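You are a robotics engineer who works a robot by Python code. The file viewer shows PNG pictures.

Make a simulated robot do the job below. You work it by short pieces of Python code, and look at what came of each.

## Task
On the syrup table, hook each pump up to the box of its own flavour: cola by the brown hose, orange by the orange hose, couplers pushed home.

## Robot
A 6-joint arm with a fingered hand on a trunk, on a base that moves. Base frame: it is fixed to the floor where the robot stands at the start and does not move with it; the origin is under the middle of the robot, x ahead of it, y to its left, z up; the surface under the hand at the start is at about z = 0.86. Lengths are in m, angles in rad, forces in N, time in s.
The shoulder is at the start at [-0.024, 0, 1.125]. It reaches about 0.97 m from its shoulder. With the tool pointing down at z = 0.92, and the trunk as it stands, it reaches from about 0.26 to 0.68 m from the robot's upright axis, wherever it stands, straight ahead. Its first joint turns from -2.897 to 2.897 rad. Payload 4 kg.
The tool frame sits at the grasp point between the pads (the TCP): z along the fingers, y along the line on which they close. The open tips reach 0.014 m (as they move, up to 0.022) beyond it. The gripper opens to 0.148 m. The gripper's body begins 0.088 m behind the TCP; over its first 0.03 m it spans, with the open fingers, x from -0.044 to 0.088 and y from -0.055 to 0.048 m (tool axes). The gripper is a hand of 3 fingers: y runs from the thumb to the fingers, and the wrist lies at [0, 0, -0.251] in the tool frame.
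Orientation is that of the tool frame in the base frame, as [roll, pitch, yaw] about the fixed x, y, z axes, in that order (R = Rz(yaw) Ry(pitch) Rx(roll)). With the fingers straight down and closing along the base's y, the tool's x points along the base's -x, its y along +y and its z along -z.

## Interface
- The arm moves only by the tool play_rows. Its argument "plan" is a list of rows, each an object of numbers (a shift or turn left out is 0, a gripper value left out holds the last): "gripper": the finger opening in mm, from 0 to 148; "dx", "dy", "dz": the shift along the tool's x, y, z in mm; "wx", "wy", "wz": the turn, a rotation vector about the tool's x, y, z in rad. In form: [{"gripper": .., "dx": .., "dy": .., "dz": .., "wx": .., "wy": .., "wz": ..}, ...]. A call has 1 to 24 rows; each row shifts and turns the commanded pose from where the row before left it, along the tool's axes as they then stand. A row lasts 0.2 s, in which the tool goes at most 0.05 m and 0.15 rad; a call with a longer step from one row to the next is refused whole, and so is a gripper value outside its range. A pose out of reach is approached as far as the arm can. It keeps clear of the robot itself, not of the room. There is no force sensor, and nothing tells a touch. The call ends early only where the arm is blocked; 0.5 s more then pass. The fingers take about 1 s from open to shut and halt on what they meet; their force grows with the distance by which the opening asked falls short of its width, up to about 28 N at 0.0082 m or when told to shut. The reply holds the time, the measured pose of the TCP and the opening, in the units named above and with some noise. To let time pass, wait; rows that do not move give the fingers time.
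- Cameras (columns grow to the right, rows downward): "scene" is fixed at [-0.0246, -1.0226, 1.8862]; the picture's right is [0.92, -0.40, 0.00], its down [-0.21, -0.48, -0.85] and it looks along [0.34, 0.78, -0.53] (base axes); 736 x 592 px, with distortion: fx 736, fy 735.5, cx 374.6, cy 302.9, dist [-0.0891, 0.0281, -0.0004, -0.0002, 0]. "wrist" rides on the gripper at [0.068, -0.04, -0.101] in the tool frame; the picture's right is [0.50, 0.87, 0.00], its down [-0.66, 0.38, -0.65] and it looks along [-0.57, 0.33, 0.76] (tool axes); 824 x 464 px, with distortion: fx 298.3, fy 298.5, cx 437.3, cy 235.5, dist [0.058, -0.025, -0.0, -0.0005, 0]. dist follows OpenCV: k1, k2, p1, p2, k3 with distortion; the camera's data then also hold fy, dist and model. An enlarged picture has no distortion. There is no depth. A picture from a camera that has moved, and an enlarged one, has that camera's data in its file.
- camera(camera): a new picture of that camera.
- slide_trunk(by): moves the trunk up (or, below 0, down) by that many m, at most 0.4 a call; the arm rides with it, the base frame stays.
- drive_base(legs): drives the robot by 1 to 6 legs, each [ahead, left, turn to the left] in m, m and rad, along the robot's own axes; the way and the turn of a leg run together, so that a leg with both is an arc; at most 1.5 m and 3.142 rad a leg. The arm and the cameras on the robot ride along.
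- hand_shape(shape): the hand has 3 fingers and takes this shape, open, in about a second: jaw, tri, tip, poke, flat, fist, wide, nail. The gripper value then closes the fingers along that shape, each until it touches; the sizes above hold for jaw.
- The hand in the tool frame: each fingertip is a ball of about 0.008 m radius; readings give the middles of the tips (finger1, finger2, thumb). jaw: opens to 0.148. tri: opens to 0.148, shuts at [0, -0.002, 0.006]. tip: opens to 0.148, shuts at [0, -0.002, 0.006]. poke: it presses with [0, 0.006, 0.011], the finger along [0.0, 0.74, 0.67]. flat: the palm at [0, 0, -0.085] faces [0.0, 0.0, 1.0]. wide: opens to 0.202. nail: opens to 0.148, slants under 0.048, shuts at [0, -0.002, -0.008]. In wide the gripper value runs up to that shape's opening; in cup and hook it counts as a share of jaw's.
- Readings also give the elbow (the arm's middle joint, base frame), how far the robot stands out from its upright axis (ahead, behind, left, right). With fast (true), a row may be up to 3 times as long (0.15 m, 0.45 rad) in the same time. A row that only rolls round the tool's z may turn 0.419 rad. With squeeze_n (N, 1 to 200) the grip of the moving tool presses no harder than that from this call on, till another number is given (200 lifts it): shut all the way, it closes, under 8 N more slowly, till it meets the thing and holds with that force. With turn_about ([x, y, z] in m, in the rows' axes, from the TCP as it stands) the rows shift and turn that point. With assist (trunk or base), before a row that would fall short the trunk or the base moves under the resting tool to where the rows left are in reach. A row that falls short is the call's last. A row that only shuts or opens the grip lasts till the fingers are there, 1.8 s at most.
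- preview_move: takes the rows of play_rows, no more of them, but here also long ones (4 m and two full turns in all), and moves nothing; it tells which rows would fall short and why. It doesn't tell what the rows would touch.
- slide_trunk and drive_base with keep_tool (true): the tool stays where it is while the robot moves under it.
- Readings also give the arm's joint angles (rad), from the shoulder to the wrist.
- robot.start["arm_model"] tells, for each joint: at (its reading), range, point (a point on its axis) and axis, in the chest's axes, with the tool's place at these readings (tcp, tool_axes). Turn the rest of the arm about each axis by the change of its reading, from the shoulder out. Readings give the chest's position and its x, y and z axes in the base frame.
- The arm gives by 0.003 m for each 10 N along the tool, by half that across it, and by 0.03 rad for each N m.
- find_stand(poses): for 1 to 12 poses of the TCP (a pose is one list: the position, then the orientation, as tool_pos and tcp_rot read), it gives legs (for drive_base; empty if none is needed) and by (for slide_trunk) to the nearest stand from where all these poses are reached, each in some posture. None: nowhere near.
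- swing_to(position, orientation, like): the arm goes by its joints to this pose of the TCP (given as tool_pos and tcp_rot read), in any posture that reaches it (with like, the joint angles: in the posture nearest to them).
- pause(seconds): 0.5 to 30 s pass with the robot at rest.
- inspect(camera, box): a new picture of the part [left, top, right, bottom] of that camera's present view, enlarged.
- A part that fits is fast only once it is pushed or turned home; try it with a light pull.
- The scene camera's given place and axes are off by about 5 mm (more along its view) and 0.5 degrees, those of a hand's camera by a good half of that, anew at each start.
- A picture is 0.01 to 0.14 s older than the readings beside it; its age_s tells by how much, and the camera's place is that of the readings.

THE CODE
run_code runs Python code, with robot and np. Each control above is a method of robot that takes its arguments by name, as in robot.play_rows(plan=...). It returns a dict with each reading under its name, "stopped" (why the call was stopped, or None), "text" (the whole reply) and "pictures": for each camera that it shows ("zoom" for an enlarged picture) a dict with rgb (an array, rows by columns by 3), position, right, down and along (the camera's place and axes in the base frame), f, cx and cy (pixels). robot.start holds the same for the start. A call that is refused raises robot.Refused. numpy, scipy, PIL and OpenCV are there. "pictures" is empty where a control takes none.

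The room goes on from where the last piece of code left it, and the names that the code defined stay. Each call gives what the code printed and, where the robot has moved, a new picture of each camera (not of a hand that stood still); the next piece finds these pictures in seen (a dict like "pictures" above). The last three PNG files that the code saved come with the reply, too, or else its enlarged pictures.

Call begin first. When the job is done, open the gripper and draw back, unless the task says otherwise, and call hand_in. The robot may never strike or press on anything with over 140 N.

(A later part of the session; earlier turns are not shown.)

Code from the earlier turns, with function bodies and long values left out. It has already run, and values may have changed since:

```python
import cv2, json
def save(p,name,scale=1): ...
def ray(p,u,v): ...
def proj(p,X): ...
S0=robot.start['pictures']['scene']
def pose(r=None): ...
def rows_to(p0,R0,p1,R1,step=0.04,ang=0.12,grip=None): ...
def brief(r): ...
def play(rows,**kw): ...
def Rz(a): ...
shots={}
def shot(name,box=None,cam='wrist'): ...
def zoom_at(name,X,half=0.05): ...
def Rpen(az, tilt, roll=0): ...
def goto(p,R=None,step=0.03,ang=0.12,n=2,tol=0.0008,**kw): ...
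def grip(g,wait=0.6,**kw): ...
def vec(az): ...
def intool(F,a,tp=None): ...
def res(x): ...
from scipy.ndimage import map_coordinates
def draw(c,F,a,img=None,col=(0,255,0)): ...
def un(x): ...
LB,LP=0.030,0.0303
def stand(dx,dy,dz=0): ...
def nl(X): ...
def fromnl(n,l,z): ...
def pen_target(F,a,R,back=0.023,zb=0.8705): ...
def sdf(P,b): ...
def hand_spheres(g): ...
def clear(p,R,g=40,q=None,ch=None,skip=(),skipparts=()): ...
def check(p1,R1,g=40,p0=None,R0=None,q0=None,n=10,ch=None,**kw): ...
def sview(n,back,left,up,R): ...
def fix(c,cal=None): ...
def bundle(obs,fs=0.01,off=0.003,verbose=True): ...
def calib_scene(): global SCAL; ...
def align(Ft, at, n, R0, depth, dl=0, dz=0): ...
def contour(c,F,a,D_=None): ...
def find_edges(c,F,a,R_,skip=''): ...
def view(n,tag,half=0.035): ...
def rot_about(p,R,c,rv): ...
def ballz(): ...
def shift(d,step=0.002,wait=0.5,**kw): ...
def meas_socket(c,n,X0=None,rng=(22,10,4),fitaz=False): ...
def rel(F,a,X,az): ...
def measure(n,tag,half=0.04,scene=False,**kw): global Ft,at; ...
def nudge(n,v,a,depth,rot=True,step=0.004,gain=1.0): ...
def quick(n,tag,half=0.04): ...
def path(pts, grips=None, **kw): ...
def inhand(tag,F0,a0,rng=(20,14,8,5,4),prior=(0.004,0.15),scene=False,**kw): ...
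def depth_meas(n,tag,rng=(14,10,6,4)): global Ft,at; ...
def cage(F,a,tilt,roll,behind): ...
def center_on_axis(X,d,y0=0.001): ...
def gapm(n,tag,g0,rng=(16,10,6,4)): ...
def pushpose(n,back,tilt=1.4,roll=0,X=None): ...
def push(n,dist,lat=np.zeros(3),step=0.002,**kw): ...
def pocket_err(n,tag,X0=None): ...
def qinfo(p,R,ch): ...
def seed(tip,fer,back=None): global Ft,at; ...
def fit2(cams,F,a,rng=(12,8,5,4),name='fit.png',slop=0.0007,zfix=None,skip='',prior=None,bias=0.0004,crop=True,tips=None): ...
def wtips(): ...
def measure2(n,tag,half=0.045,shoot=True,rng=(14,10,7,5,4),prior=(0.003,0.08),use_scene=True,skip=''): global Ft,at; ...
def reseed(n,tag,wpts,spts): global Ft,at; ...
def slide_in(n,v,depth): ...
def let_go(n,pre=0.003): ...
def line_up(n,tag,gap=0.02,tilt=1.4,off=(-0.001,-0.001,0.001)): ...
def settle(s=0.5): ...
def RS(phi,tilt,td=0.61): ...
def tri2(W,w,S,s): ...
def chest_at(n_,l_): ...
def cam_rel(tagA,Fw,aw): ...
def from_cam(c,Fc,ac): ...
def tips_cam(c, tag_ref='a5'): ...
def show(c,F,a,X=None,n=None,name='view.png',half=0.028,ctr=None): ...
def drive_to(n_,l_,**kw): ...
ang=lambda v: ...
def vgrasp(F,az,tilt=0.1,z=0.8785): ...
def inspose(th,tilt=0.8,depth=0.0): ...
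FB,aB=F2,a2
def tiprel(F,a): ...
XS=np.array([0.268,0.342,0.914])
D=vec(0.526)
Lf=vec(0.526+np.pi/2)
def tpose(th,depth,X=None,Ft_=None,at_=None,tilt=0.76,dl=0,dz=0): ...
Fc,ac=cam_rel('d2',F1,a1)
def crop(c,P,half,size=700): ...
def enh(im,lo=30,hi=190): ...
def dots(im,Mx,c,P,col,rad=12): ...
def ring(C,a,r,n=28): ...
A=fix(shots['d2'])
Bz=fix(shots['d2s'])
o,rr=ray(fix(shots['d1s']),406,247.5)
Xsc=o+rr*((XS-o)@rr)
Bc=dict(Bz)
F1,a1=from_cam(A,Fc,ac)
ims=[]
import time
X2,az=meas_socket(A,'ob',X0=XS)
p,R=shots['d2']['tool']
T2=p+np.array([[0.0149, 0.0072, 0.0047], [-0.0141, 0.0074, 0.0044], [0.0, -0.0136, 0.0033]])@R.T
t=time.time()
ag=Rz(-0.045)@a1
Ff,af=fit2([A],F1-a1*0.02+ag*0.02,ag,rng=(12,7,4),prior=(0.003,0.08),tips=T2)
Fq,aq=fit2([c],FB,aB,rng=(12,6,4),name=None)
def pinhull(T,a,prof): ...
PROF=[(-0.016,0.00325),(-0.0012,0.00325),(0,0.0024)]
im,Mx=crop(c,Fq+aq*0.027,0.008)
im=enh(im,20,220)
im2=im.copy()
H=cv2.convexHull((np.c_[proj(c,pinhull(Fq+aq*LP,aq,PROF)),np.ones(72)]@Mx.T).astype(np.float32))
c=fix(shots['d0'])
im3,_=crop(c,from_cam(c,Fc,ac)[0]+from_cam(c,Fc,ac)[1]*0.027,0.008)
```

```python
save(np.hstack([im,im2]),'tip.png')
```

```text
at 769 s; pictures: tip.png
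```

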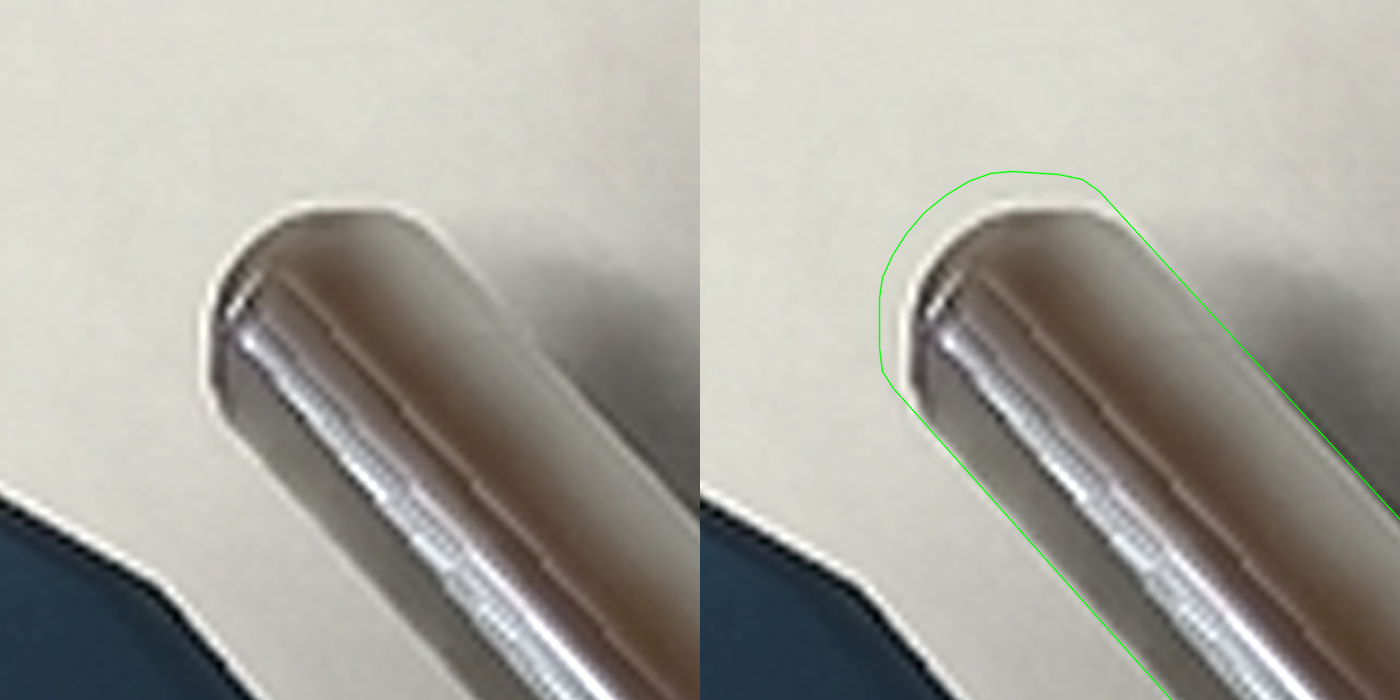

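```python
PROF=[(-0.016,0.0032),(-0.0012,0.0032),(0,0.00235)]
UP=np.array([0,0,1.]); BAS=np.stack([D,Lf,UP],1)
def hole_px(c,X):
    return X
def score_view(c,X,a,K=10):
    # returns score map over 2D shifts of the pin, and the 2x3 jacobian (px per m)
    n=24*K; im,Mx=crop(c,X,0.012,n); g=im.astype(np.float32).mean(2)
    tr=lambda P: np.c_[proj(c,P),np.ones(len(P))]@Mx.T
    E=np.zeros((n,n),np.uint8); cv2.fillConvexPoly(E,np.round(tr(ring(X,D,0.00315))*16).astype(np.int32),1,cv2.LINE_8,4)
    O=np.zeros((n,n),np.uint8); cv2.fillConvexPoly(O,np.round(tr(ring(X,D,0.008))*16).astype(np.int32),1,cv2.LINE_8,4)
    bright=np.percentile(g[O>0],60); dark=min(np.percentile(g[E>0],3),0.42*bright)
    b=np.clip((g-dark)/(0.72*bright-dark),0,1); W=((2*b-1)*E).astype(np.float32)
    P=np.zeros((n,n),np.uint8); cv2.fillConvexPoly(P,np.round(cv2.convexHull(tr(pinhull(X,a,PROF)).astype(np.float32))[:,0]*16).astype(np.int32),1,cv2.LINE_8,4)
    m=8*K; S=cv2.matchTemplate(np.pad(W,m),P.astype(np.float32),cv2.TM_CCORR)/K**2   # S[m+dy,m+dx]
    J=(tr(X+BAS.T*0.001)-tr(X[None])).T/0.001
    return S,J,m,im,Mx,float((W>0).sum()/E.sum()),float(np.maximum(W,0).sum()/K**2)
GR=np.stack(np.meshgrid(np.arange(-5,1.01,0.2),np.arange(-5,5.01,0.2),np.arange(-4,4.01,0.2),indexing='ij'),-1).reshape(-1,3)/1000
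def two_view(A,X,Bz,a,v0,sig=(0.0012,0.002,0.002),name=None):
    tot=-0.5*(((GR-v0)/sig)**2).sum(1)*0.15; V=[]
    for c,XX in ((A,X),(Bz,XSC)):
        S,J,m,im,Mx,cov,best=score_view(c,XX,a); uv=GR@J.T+m; s=map_coordinates(S,[uv[:,1],uv[:,0]],order=1,mode='nearest'); tot=tot+s; V.append((c,XX,im,Mx,cov,best,s))
    i=tot.argmax(); w=np.exp((tot-tot[i])/0.15); w/=w.sum(); v=w@GR; sd=np.sqrt(w@(GR-v)**2)
    print('tip (depth,left,up) mm',np.round(v*1000,1),'sd',np.round(sd*1000,1),'cover',[round(q[4],2) for q in V],'miss',[round(q[5]-q[6][i],2) for q in V])
    return v,V
def tv_pic(v,V,a):
    ims=[]
    for c,XX,_,_,_,_,_ in V:
        im,Mx=crop(c,XX-D*0.002,0.011,400); im=enh(im)
        tr=lambda P: np.c_[proj(c,P),np.ones(len(P))]@Mx.T
        H=cv2.convexHull(tr(pinhull(XX+BAS@v,a,PROF)).astype(np.float32)); cv2.polylines(im,[np.round(H).astype(np.int32)],True,(0,255,0),1,cv2.LINE_AA)
        dots(im,Mx,c,ring(XX,D,0.0042),(255,0,0),8); ims.append(im)
    return np.hstack(ims)
# hole in the scene camera, from a picture in which it is free
c=fix(shots['d1s']); g=c['rgb'].astype(float).mean(2); u,v_=406,247; sub=g[v_-30:v_+30,u-22:u+26]; mk=(sub<85)
from scipy import ndimage as ndi
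lab,k=ndi.label(mk); mk=lab==lab[30,22]; yy,xx=np.nonzero(mk); print(mk.sum(),xx.mean()+u-22,yy.mean()+v_-30)
o,rr=ray(c,xx.mean()+u-22,yy.mean()+v_-30); XSC=o+rr*((XS-o)@rr); print(XSC)
A=fix(shots['d2']); Bz=fix(shots['d2s']); a1=vec(0.526+0.32)
t=time.time(); v,V=two_view(A,X2,Bz,a1,np.array([-0.002,0,0])); print(time.time()-t)
save(tv_pic(v,V,a1),'tip.png')
```

```text
866 406.2551963048499 248.77251732101615
[0.26801547 0.34117402 0.91284955]
tip (depth,left,up) mm [-2.5 -0.1  2.9] sd [0.7 0.7 0.7] cover [0.46, 0.55] miss [np.float32(0.66), np.float32(0.59)]
0.3175685405731201
at 769 s; pictures: tip.png
```

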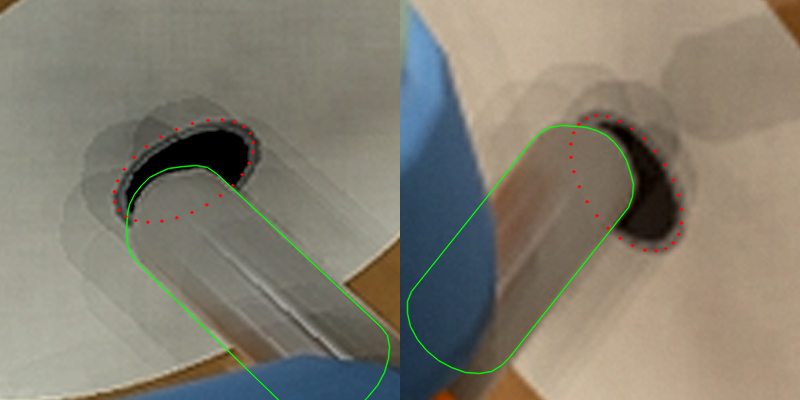

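```python
for tag in ('dry00','dry450','d1'):
    c=fix(shots[tag]); Xq,_=meas_socket(c,'ob',X0=XS); im,Mx=crop(c,Xq,0.008,320); g=im.astype(float).mean(2)
    mk=g<0.5*(np.percentile(g,2)+np.percentile(g,60))*0.8; lab,k=ndi.label(mk); mk=ndi.binary_fill_holes(lab==lab[160,160]); yy,xx=np.nonzero(mk)
    tr=lambda P: np.c_[proj(c,P),np.ones(len(P))]@Mx.T
    J=(tr(Xq+BAS.T*0.001)-tr(Xq[None])).T; e=np.array([xx.mean(),yy.mean()])-tr(Xq[None])[0]
    print(tag,'px',np.round(e,1),'as depth mm',round(float(J[:,0]@e/(J[:,0]@J[:,0])),2),'resid px',np.round(e-J[:,0]*(J[:,0]@e/(J[:,0]@J[:,0])),1),'r',round(float(np.sqrt(mk.sum()/np.pi/abs(np.linalg.det(J[:,1:])))),2))
A=fix(shots['e1']); p,R=pose()
ag=vec(0.526+0.95); Fg=p+R@np.array([-0.003,-0.006,0.02]); Fg[2]=0.871
F1,a1=fit2([A],Fg,ag,rng=(30,20,12,8,5,4),prior=(0.005,0.2),zfix=0.8712,skip='pt'); tiprel(F1,a1); print(nl(F1),nl(F1+a1*LP), (F1+a1*LP-XS)@D)
```

```text
socket [0.2665 0.3408 0.914 ] az 0.527 d [-1.9 -2.9  3. ] n 72 med 0.51
dry00 px [3.7 3.7] as depth mm -0.31 resid px [ 0.3 -0.3] r 3.71
socket [0.268  0.3419 0.9143] az 0.527 d [-0.4 -1.7  3.2] n 72 med 0.49
dry450 px [2.7 6.1] as depth mm -0.34 resid px [ 0.6 -0.2] r 3.7
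socket [0.2677 0.3412 0.9148] az 0.526 d [-0.8 -2.4  3.7] n 68 med 0.41
d1 px [5.  6.7] as depth mm -0.41 resid px [ 2.4 -0.8] r 3.64
fit F [0.2557 0.3172 0.8712] az 1.448 el 0.034 sd [0.8 0.9 0.5] [0.008 0.011] cost 4.8 n [57] nuis [[-0.0, 0.1, 0.1, 0.0, 0.2, 0.1, 0.0, 0.0, 0.0]]
f1 along -29.4 left -16.9 up -3.1
f2 along -19.0 left 18.9 up -2.6
th along -3.3 left -5.2 up 20.8
[0.391 0.114 0.871] [0.412 0.136 0.872] -0.004744824585548514
at 769 s; pictures: fit.png
```

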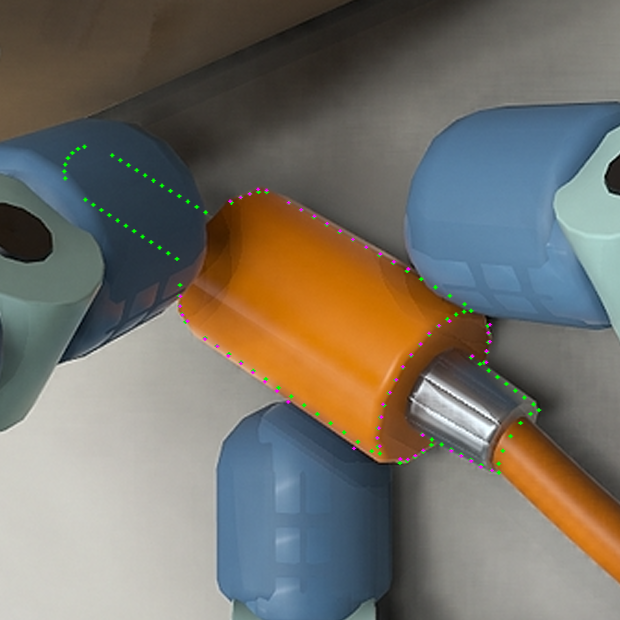

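```python
FB,aB=F1,a1; azB=float(np.arctan2(aB[1],aB[0])); Rg=Rpen(azB,0.76); pg=pen_target(FB,vec(azB),Rg,0.0232,0.8735)
print(check(pg,Rg,30))
shift([0,0,0.004],wait=0); grip(31,0.5)
goto(pg,Rg,step=0.002,ang=0.05,n=1)
A=zoom_at('f0',FB-aB*0.005,0.045); F1,a1=fit2([A],FB,aB,rng=(16,12,8,5,4),prior=(0.004,0.1)); tiprel(F1,a1); print(ballz())
```

```text
{'clear': (-0.0, 'table', 'tip'), 'margin': 0.8, 'jump': 0.04, 'err': 0.0, 'q': array([0.26, 1.03, 0.  , 1.06, 0.86, 1.21, 1.01])}
grip 31 w 0.0318 [[19.6, 11.9, 6.2], [-19.3, 13.1, 5.9], [0.0, -23.9, 5.3]]
t 774.3 pos [0.2559, 0.2982, 0.8843] rot [-2.384, 0.003, -0.122] w 0.0318 q [0.255, 1.035, 0.0, 1.035, 0.852, 1.218, 1.03] stopped None
fit F [0.2553 0.3152 0.8717] az 1.475 el 0.005 sd [0.8 0.9 1.1] [0.006 0.008] cost 19.4 n [92] nuis [[-0.0, -0.1, 0.0, -0.2, 0.0, 0.2, -0.1, 0.1, 0.1]]
f1 along -21.7 left -21.6 up -0.1
f2 along -21.8 left 17.3 up -0.6
th along 4.3 left -2.8 up 25.1
[0.8716 0.8711 0.8969]
at 774 s; pictures: scene, wrist, fit.png
```

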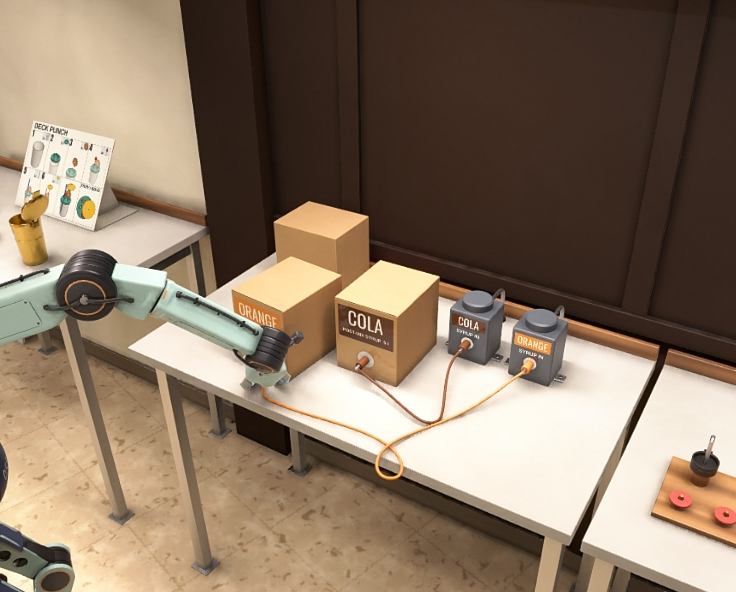

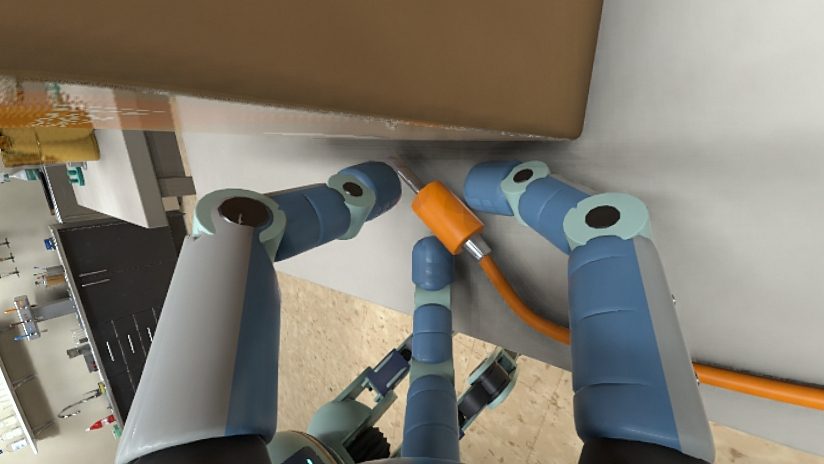

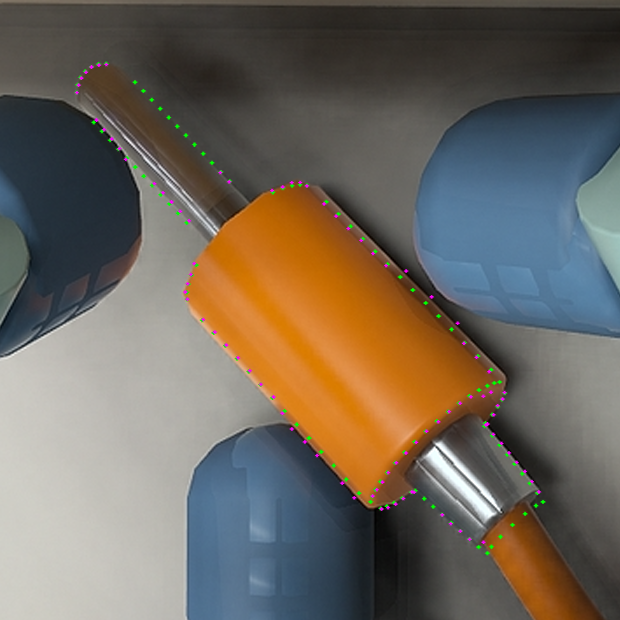

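```python
azB=float(np.arctan2(a1[1],a1[0]))
r=shift(-vec(azB)*0.0025+vec(azB+np.pi/2)*0.0022,wait=0)
grip(26,0.5)
r=shift([0,0,-0.0035]); print(r['tool_pos'],ballz(),r['fingertips'])
A=zoom_at('f1',FB-aB*0.005,0.045); F1,a1=fit2([A],F1,a1,rng=(12,8,5,4),prior=(0.004,0.1)); tiprel(F1,a1)
```

```text
grip 26 w 0.0261 [[19.1, 10.1, 6.2], [-18.2, 10.2, 5.9], [-0.3, -21.4, 6.7]]
[0.2529, 0.2967, 0.8827] [0.8712 0.8716 0.8925] [[0.0191, 0.0101, 0.0062], [-0.0192, 0.0103, 0.0056], [-0.0003, -0.0214, 0.0067]]
fit F [0.2557 0.3158 0.8723] az 1.513 el 0.008 sd [0.8 0.9 1. ] [0.005 0.008] cost 13.9 n [80] nuis [[0.0, 0.0, 0.0, 0.0, -0.0, 0.1, -0.1, 0.1, 0.1]]
f1 along -23.5 left -17.1 up -0.9
f2 along -21.6 left 21.1 up -0.5
th along 1.1 left 0.7 up 20.3
at 778 s; pictures: scene, wrist, fit.png
```

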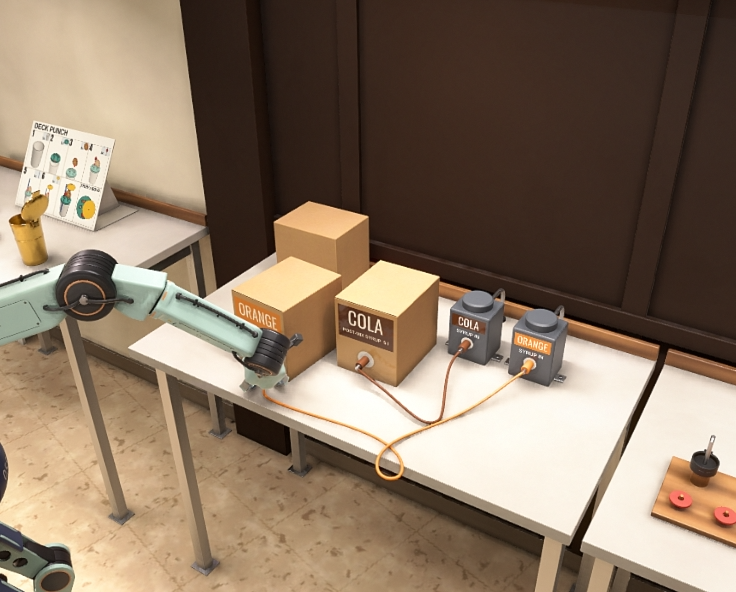

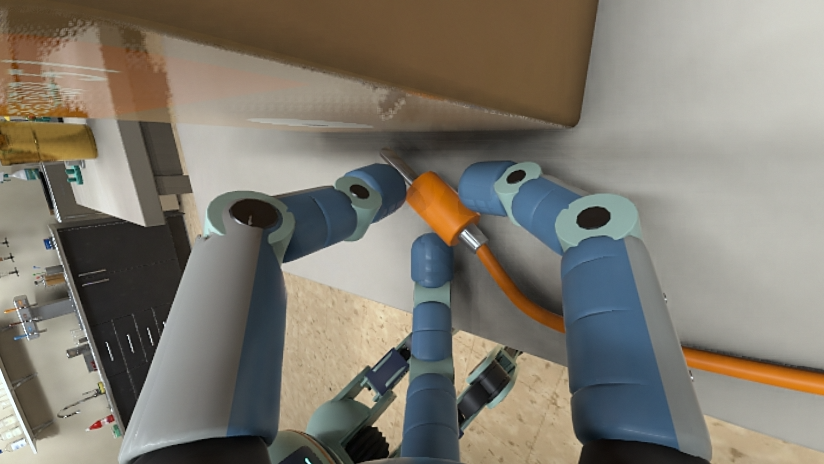

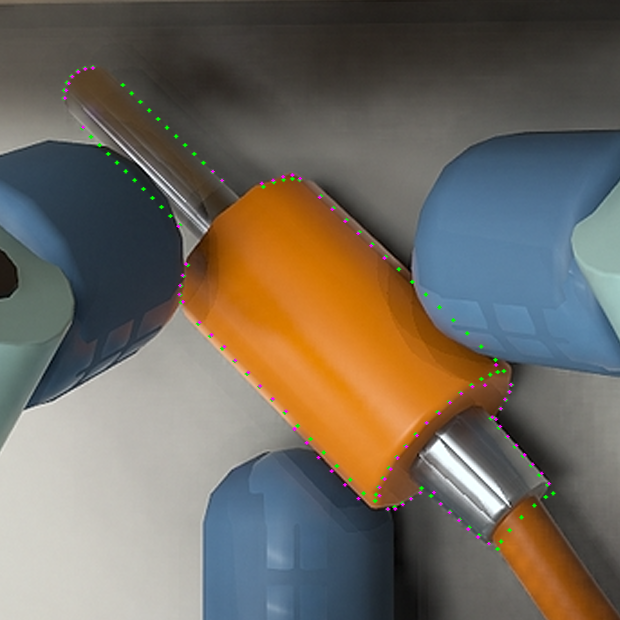

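```python
azB=float(np.arctan2(a1[1],a1[0]))
r=shift(-vec(azB)*0.0012-vec(azB+np.pi/2)*0.0012+[0,0,-0.003]); print(r['tool_pos'],ballz(),r['fingertips'])
r=shift([0,0,-0.0015]); print(r['tool_pos'],ballz(),r['fingertips'])
A=zoom_at('f2',FB-aB*0.005,0.045); F1,a1=fit2([A],F1,a1,rng=(12,8,5,4),prior=(0.004,0.1)); tiprel(F1,a1)
```

```text
[0.2539, 0.2933, 0.881] [0.8696 0.8699 0.8908] [[0.0175, 0.01, 0.0062], [-0.0179, 0.0099, 0.006], [-0.0003, -0.0214, 0.0067]]
[0.2544, 0.2951, 0.8806] [0.8693 0.8697 0.8905] [[0.0181, 0.0099, 0.0061], [-0.0181, 0.0091, 0.0064], [-0.0003, -0.0214, 0.0067]]
fit F [0.2561 0.3166 0.8716] az 1.513 el 0.009 sd [0.8 0.9 1.1] [0.006 0.008] cost 7.6 n [70] nuis [[0.0, 0.0, -0.0, -0.2, -0.2, 0.2, -0.1, 0.1, 0.1]]
f1 along -25.7 left -17.4 up -2.0
f2 along -22.7 left 18.7 up -1.7
th along -1.3 left -0.5 up 18.8
at 781 s; pictures: scene, wrist, fit.png
```

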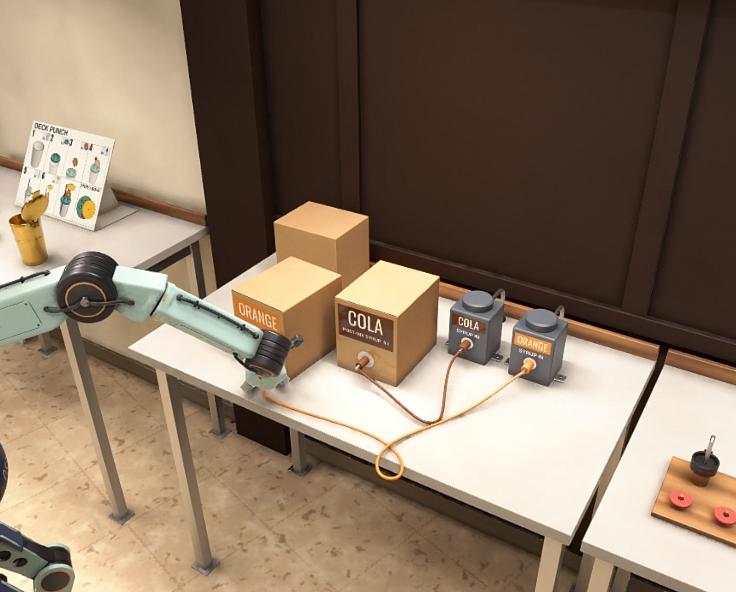

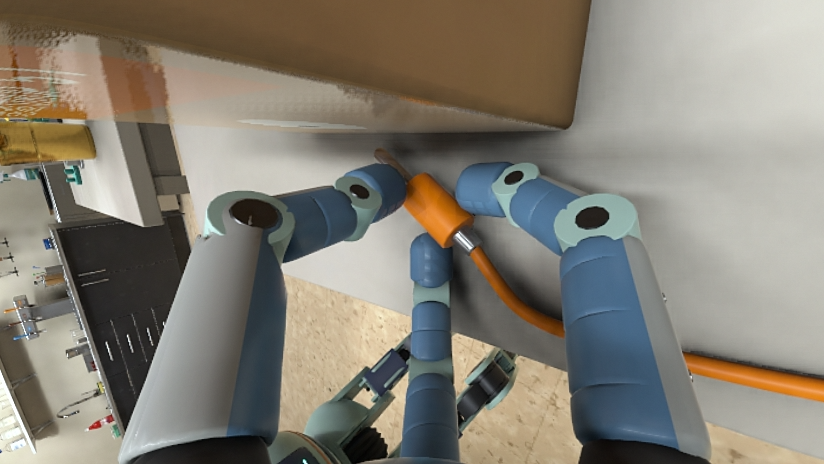

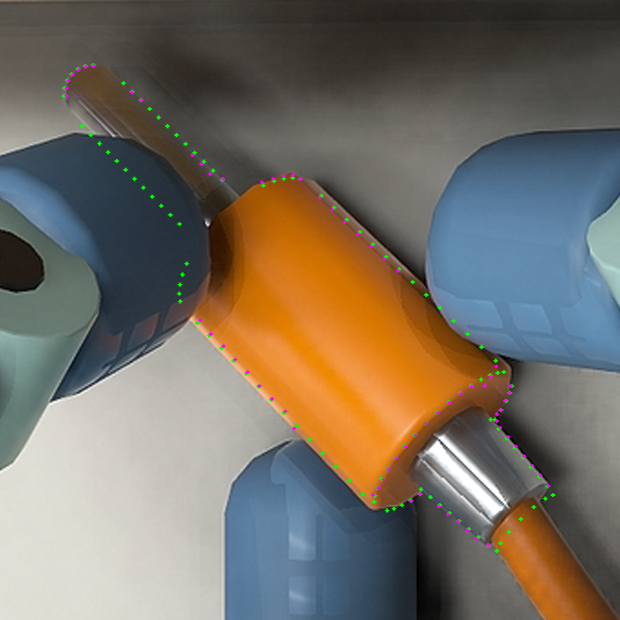

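```python
GR=np.stack(np.meshgrid(np.arange(-5,1.01,0.25),np.arange(-5,5.01,0.25),np.arange(-4.5,4.51,0.25),indexing='ij'),-1).reshape(-1,3)/1000
cs=fix(dict(S0,cam='scene')); u,v_=proj(cs,[XSC-D*0.012])[0]; SBOX=[u-38,v_-30.5,u+38,v_+30.5]
cw=fix(shot('tmp')); p,R=pose(); P=p+R@(np.array([-0.001,-0.0083,0.0195])+np.array([0,-0.676,0.737])*0.010); u,v_=proj(cw,[P])[0]; h=0.045/((P-cw['position'])@cw['along'])*298; WBOX=[u-h*824/464,v_-h,u+h*824/464,v_+h]; print(WBOX,SBOX)
def snap(tag):
    A=fix(shot(tag,WBOX)); Bz=fix(shot(tag+'s',SBOX,cam='scene')); X,az=meas_socket(A,'ob',X0=XS,rng=(24,8,4)); return A,Bz,X-D*0.00033
def look(tag,Fc,ac,dv):
    A,Bz,X=snap(tag); F0,a0=from_cam(A,Fc,ac); v0=BAS.T@(F0+a0*0.029-X); print('rigid',np.round(v0*1000,1))
    v,V=two_view(A,X,Bz,a0,v0+dv); return v,v0,V,a0,X
r=shift([0,0,-0.001],wait=0)
grip(10,0.5,squeeze_n=8)
A=fix(shot('g0',WBOX)); F1,a1=fit2([A],F1,a1,rng=(16,10,5),prior=(0.004,0.1),tips=wtips()); tiprel(F1,a1); Ft,at=intool(F1,a1)
```

```text
[np.float64(240.4012791767586), np.float64(85.44868616468243), np.float64(570.9211634316138), np.float64(271.56667924023196)] [np.float64(219.6005327929421), np.float64(324.6076836329547), np.float64(295.6005327929421), np.float64(385.6076836329547)]
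grip 10 w 0.0196 [[15.1, 7.1, 5.3], [-15.8, 7.4, 5.1], [0.5, -15.1, 5.3]]
fit F [0.2545 0.3179 0.8704] az 1.511 el 0.011 sd [0.7 0.8 0.8] [0.005 0.007] cost 10.0 n [62] nuis [[-0.1, 0.0, -0.0, -0.2, -0.1, 0.3, -0.0, 0.1, 0.2]]
f1 along -26.1 left -15.3 up -0.7
f2 along -24.5 left 15.6 up -0.7
th along -8.9 left -1.7 up 14.4
in tool: face [ -1.7 -11.8  21.9] axis [-0.062 -0.732  0.679] tip [ -3.6 -33.9  42.4]
at 783 s; pictures: scene, wrist, fit.png
```

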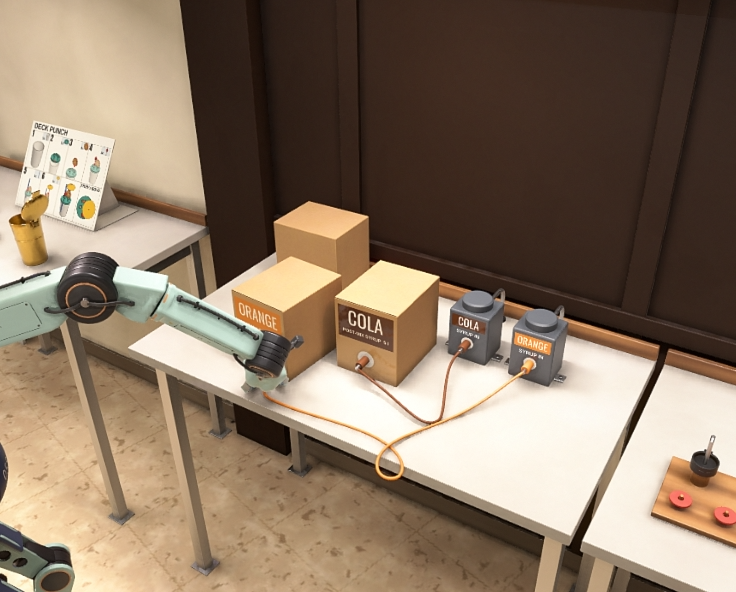

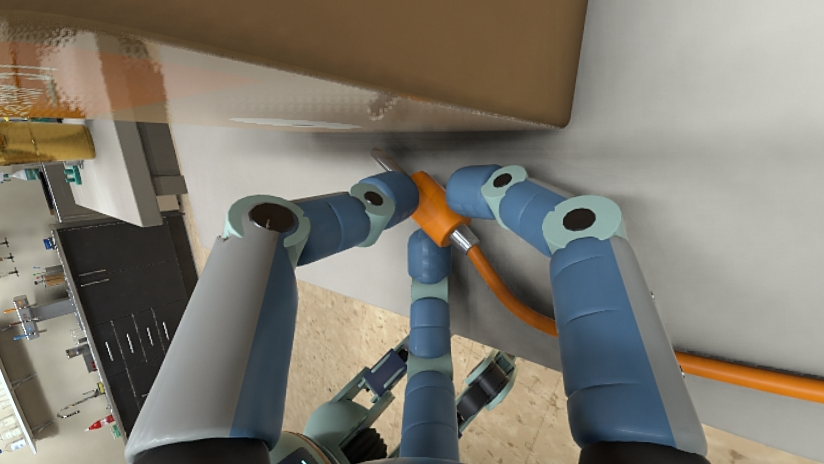

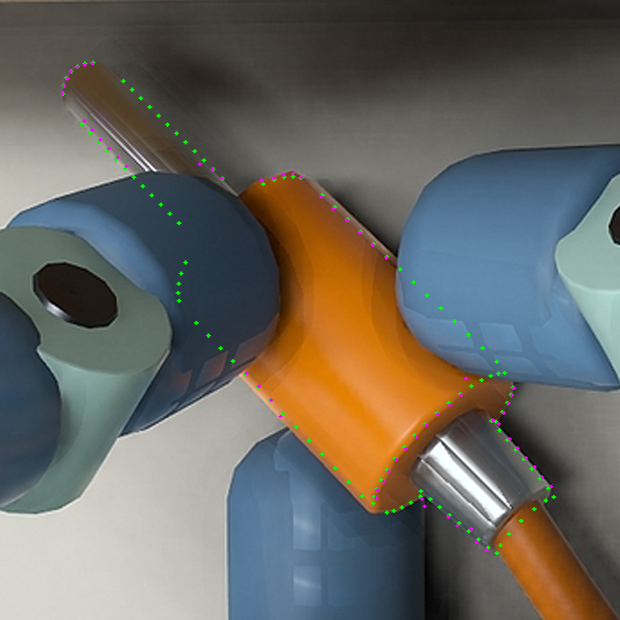

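```python
azB=float(np.arctan2(a1[1],a1[0])); Rg=Rpen(azB+0.04,0.76); pg=pen_target(F1,vec(azB),Rg,0.0215,0.8735)
print(clear(pg,Rg,26,skip=('table',)))
grip(27,0.5); shift([0,0,0.003],wait=0)
goto(pg,Rg,step=0.002,ang=0.05,n=1)
A=fix(shot('g1',WBOX)); F1,a1=fit2([A],F1,a1,rng=(16,10,5),prior=(0.004,0.1)); tiprel(F1,a1); print(ballz())
```

```text
(0.005, 'ob', 'cam')
grip 27 w 0.0271 [[16.5, 6.7, 5.1], [-18.2, 8.2, 5.5], [0.8, -18.4, 5.9]]
t 788.1 pos [0.2511, 0.3013, 0.8847] rot [-2.376, 0.0, -0.021] w 0.0261 q [0.251, 1.079, 0.0, 0.944, 0.812, 1.307, 1.002] stopped None
fit F [0.2544 0.3164 0.8718] az 1.517 el 0.003 sd [0.8 0.8 1.1] [0.006 0.009] cost 19.4 n [89] nuis [[-0.0, -0.0, 0.0, -0.2, 0.1, 0.1, -0.1, 0.1, 0.0]]
f1 along -17.1 left -17.2 up 1.8
f2 along -19.4 left 20.4 up 1.0
th along 4.3 left 2.9 up 23.3
[0.8735 0.8727 0.8951]
at 788 s; pictures: scene, wrist, fit.png
```

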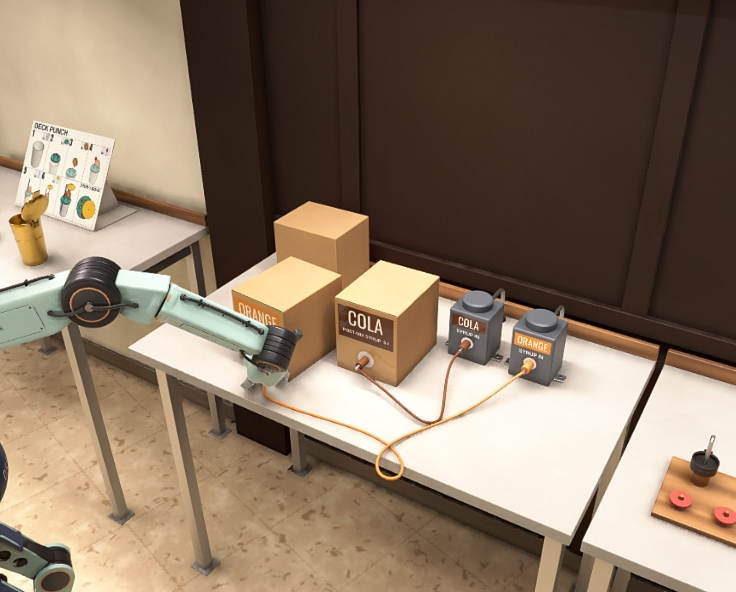

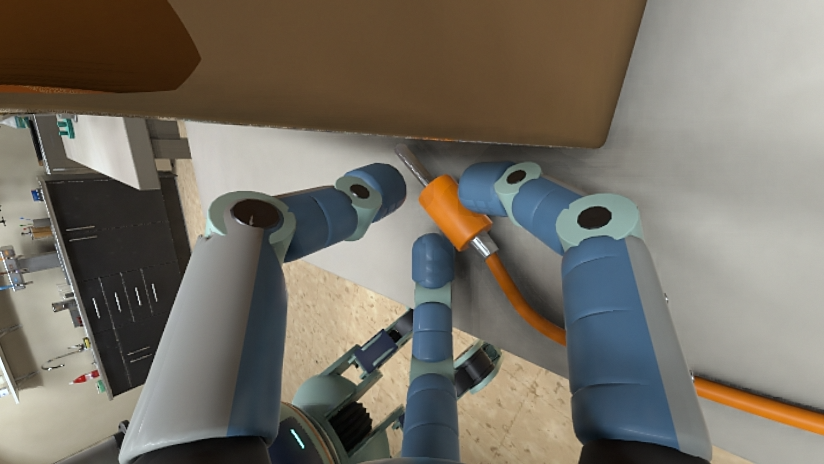

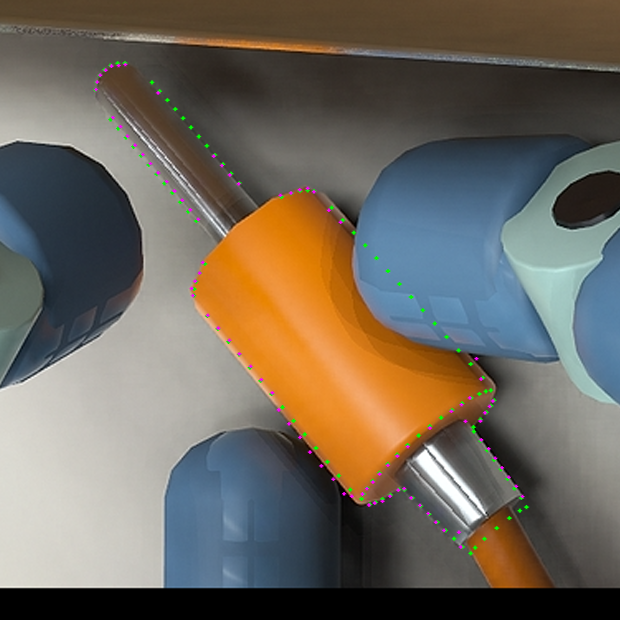

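```python
azB=float(np.arctan2(a1[1],a1[0]))
r=shift(-vec(azB)*0.0042-vec(azB+np.pi/2)*0.001+[0,0,-0.001],wait=0)
r=shift([0,0,-0.0045]); print(r['tool_pos'],ballz(),r['fingertips'])
r=shift([0,0,-0.0015]); print(r['tool_pos'],ballz(),r['fingertips'])
A=fix(shot('g2',WBOX)); F1,a1=fit2([A],F1,a1,rng=(16,10,5),prior=(0.004,0.1)); tiprel(F1,a1); print(ballz())
```

```text
[0.2534, 0.297, 0.8804] [0.8695 0.8689 0.8908] [[0.018, 0.0097, 0.0058], [-0.018, 0.0101, 0.0062], [0.0002, -0.0213, 0.006]]
[0.2534, 0.2962, 0.8786] [0.8673 0.8672 0.889 ] [[0.0181, 0.0095, 0.0066], [-0.0182, 0.0101, 0.0061], [0.0002, -0.0213, 0.006]]
fit F [0.2558 0.3157 0.8718] az 1.519 el 0.004 sd [0.8 0.9 1. ] [0.006 0.008] cost 8.6 n [74] nuis [[0.0, -0.0, -0.0, -0.1, -0.2, 0.1, -0.0, 0.1, 0.2]]
f1 along -21.4 left -16.8 up -4.4
f2 along -23.3 left 19.5 up -4.5
th along -0.0 left 1.8 up 17.2
[0.8673 0.8672 0.889 ]
at 791 s; pictures: scene, wrist, fit.png
```

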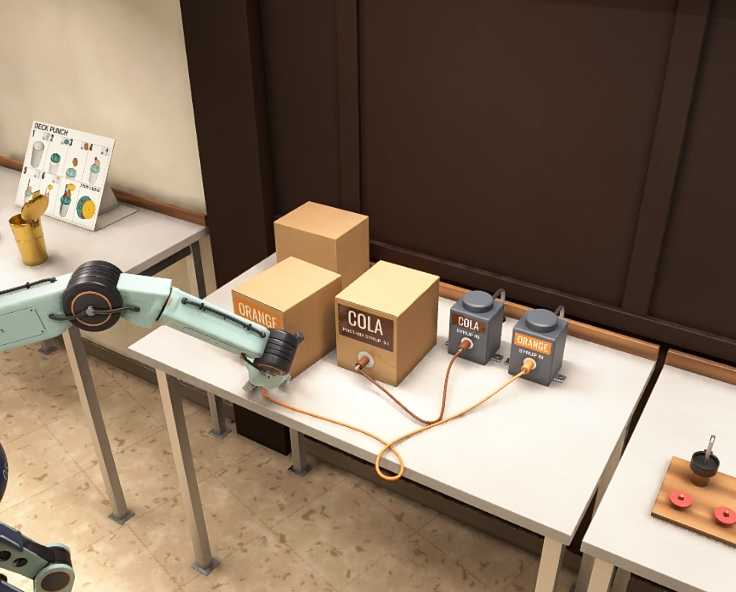

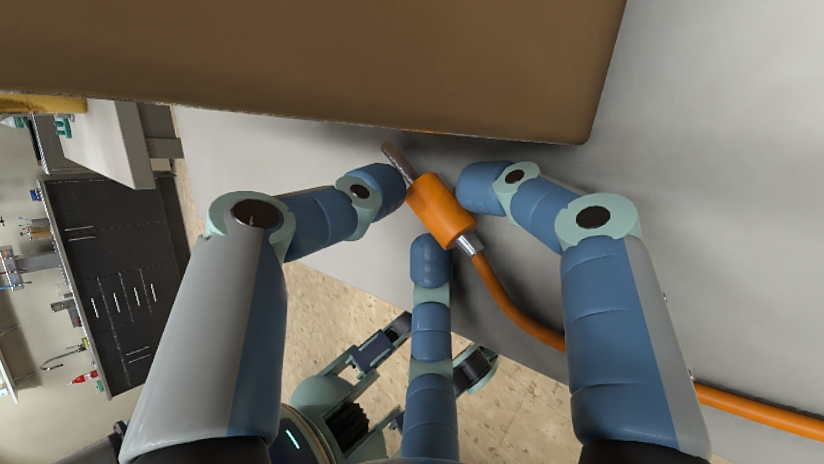

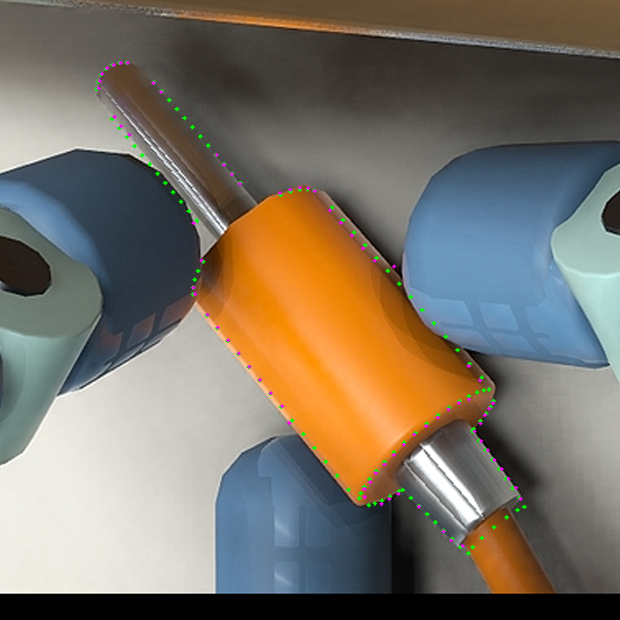

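```python
r=shift([0,0,-0.0005],wait=0)
grip(10,0.5,squeeze_n=8)
A=fix(shot('g3',WBOX)); F1,a1=fit2([A],F1,a1,rng=(16,10,5),prior=(0.004,0.1),tips=wtips()); tiprel(F1,a1); Ft,at=intool(F1,a1)
```

```text
grip 10 w 0.0195 [[15.0, 5.5, 5.2], [-14.1, 7.8, 5.1], [-0.1, -13.9, 3.9]]
fit F [0.2537 0.3173 0.8708] az 1.527 el -0.024 sd [0.7 0.7 0.8] [0.005 0.007] cost 13.9 n [68] nuis [[-0.1, 0.0, -0.0, -0.1, 0.1, 0.2, 0.0, 0.1, 0.3]]
f1 along -20.2 left -15.0 up -1.2
f2 along -22.6 left 14.1 up -2.7
th along -7.8 left 0.4 up 13.5
in tool: face [ 0.5 -9.8 19. ] axis [ 0.023 -0.704  0.71 ] tip [  1.2 -31.1  40.5]
at 794 s; pictures: scene, wrist, fit.png
```

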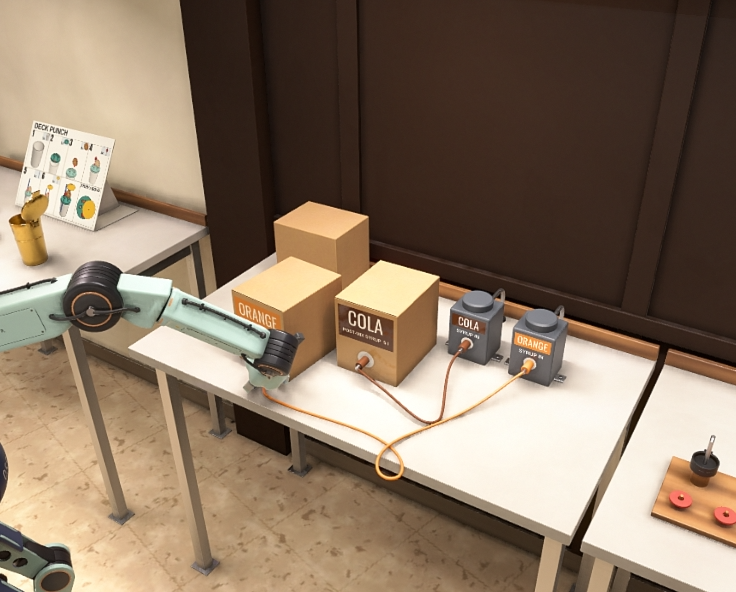

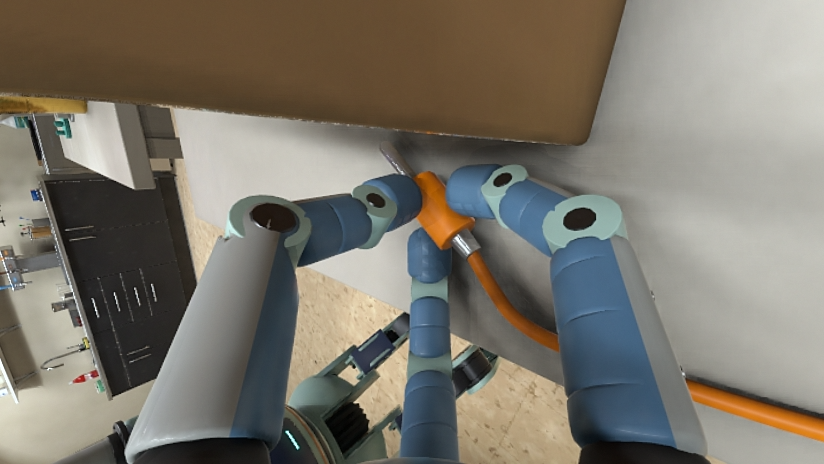

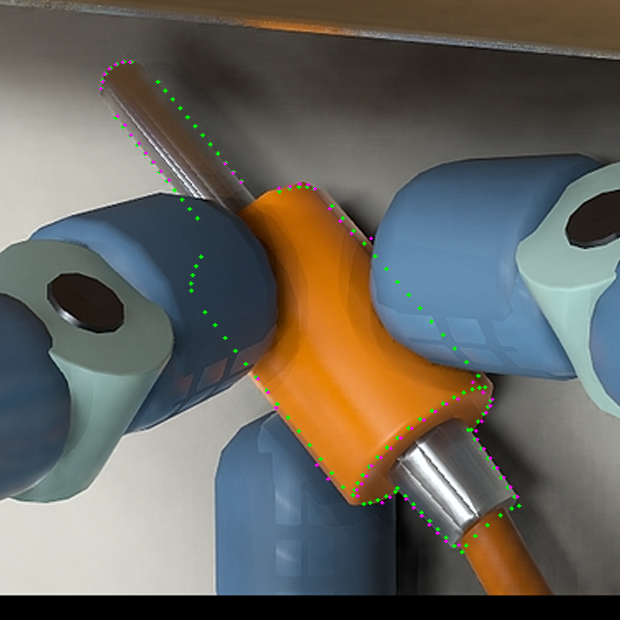

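```python
Fc,ac=cam_rel('g3',F1,a1)
p,R=pose(); pa,Ra=tpose(0.85,-0.008,dz=-0.022); p1,R1=tpose(0.45,-0.005,dl=-0.002,dz=0.0005)
pm=p+[0,0,0.005]-D*0.002
rows=rows_to(p,R,pm,R,0.003)+rows_to(pm,R,pa,Ra,0.007,0.06)+rows_to(pa,Ra,p1,R1,0.007,0.08)
r=play(rows); brief(r); print(r['fingertips'])
A,Bz,X=snap('h0'); F0,a0=from_cam(A,Fc,ac); rel(F0,a0,X,0.526)
ag=Rz(0.05)@a0; F1,a1=fit2([A],F0-a0*0.02+ag*0.02,ag,rng=(16,9,5),prior=(0.003,0.08),tips=wtips()); v=rel(F1,a1,X,0.526); tiprel(F1,a1)
show(A,F1,a1,X,'ob',half=0.04,ctr=F1+a1*0.005); save(Bz,'raw.png')
```

```text
t 796.1 pos [0.2369, 0.2946, 0.9218] rot [-2.353, 0.001, -0.573] w 0.0178 q [0.265, 0.744, 0.0, 1.566, 1.203, 0.843, 0.986] stopped None
[[0.0154, 0.0065, 0.0069], [-0.0138, 0.0068, 0.0051], [-0.0002, -0.0125, 0.004]]
socket [0.268  0.3415 0.914 ] az 0.527 d [-0.4 -2.2  2.9] n 72 med 0.4
tip rel hole mm (depth,left,up) [-4.3 -1.2  0.4] yaw err 0.451 el -0.003
fit F [0.2469 0.3123 0.9132] az 1.046 el -0.087 sd [0.7 0.8 0.8] [0.005 0.007] cost 15.5 n [70] nuis [[-0.0, -0.1, -0.1, -0.1, -0.2, 0.1, -0.1, -0.0, -0.2]]
tip rel hole mm (depth,left,up) [-6.4  0.4 -3.4] yaw err 0.520 el -0.086
f1 along -20.6 left -15.6 up -2.6
f2 along -20.8 left 13.6 up -1.6
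th along -9.9 left -0.6 up 13.9
at 797 s; pictures: scene, wrist, fit.png, view.png, raw.png
```

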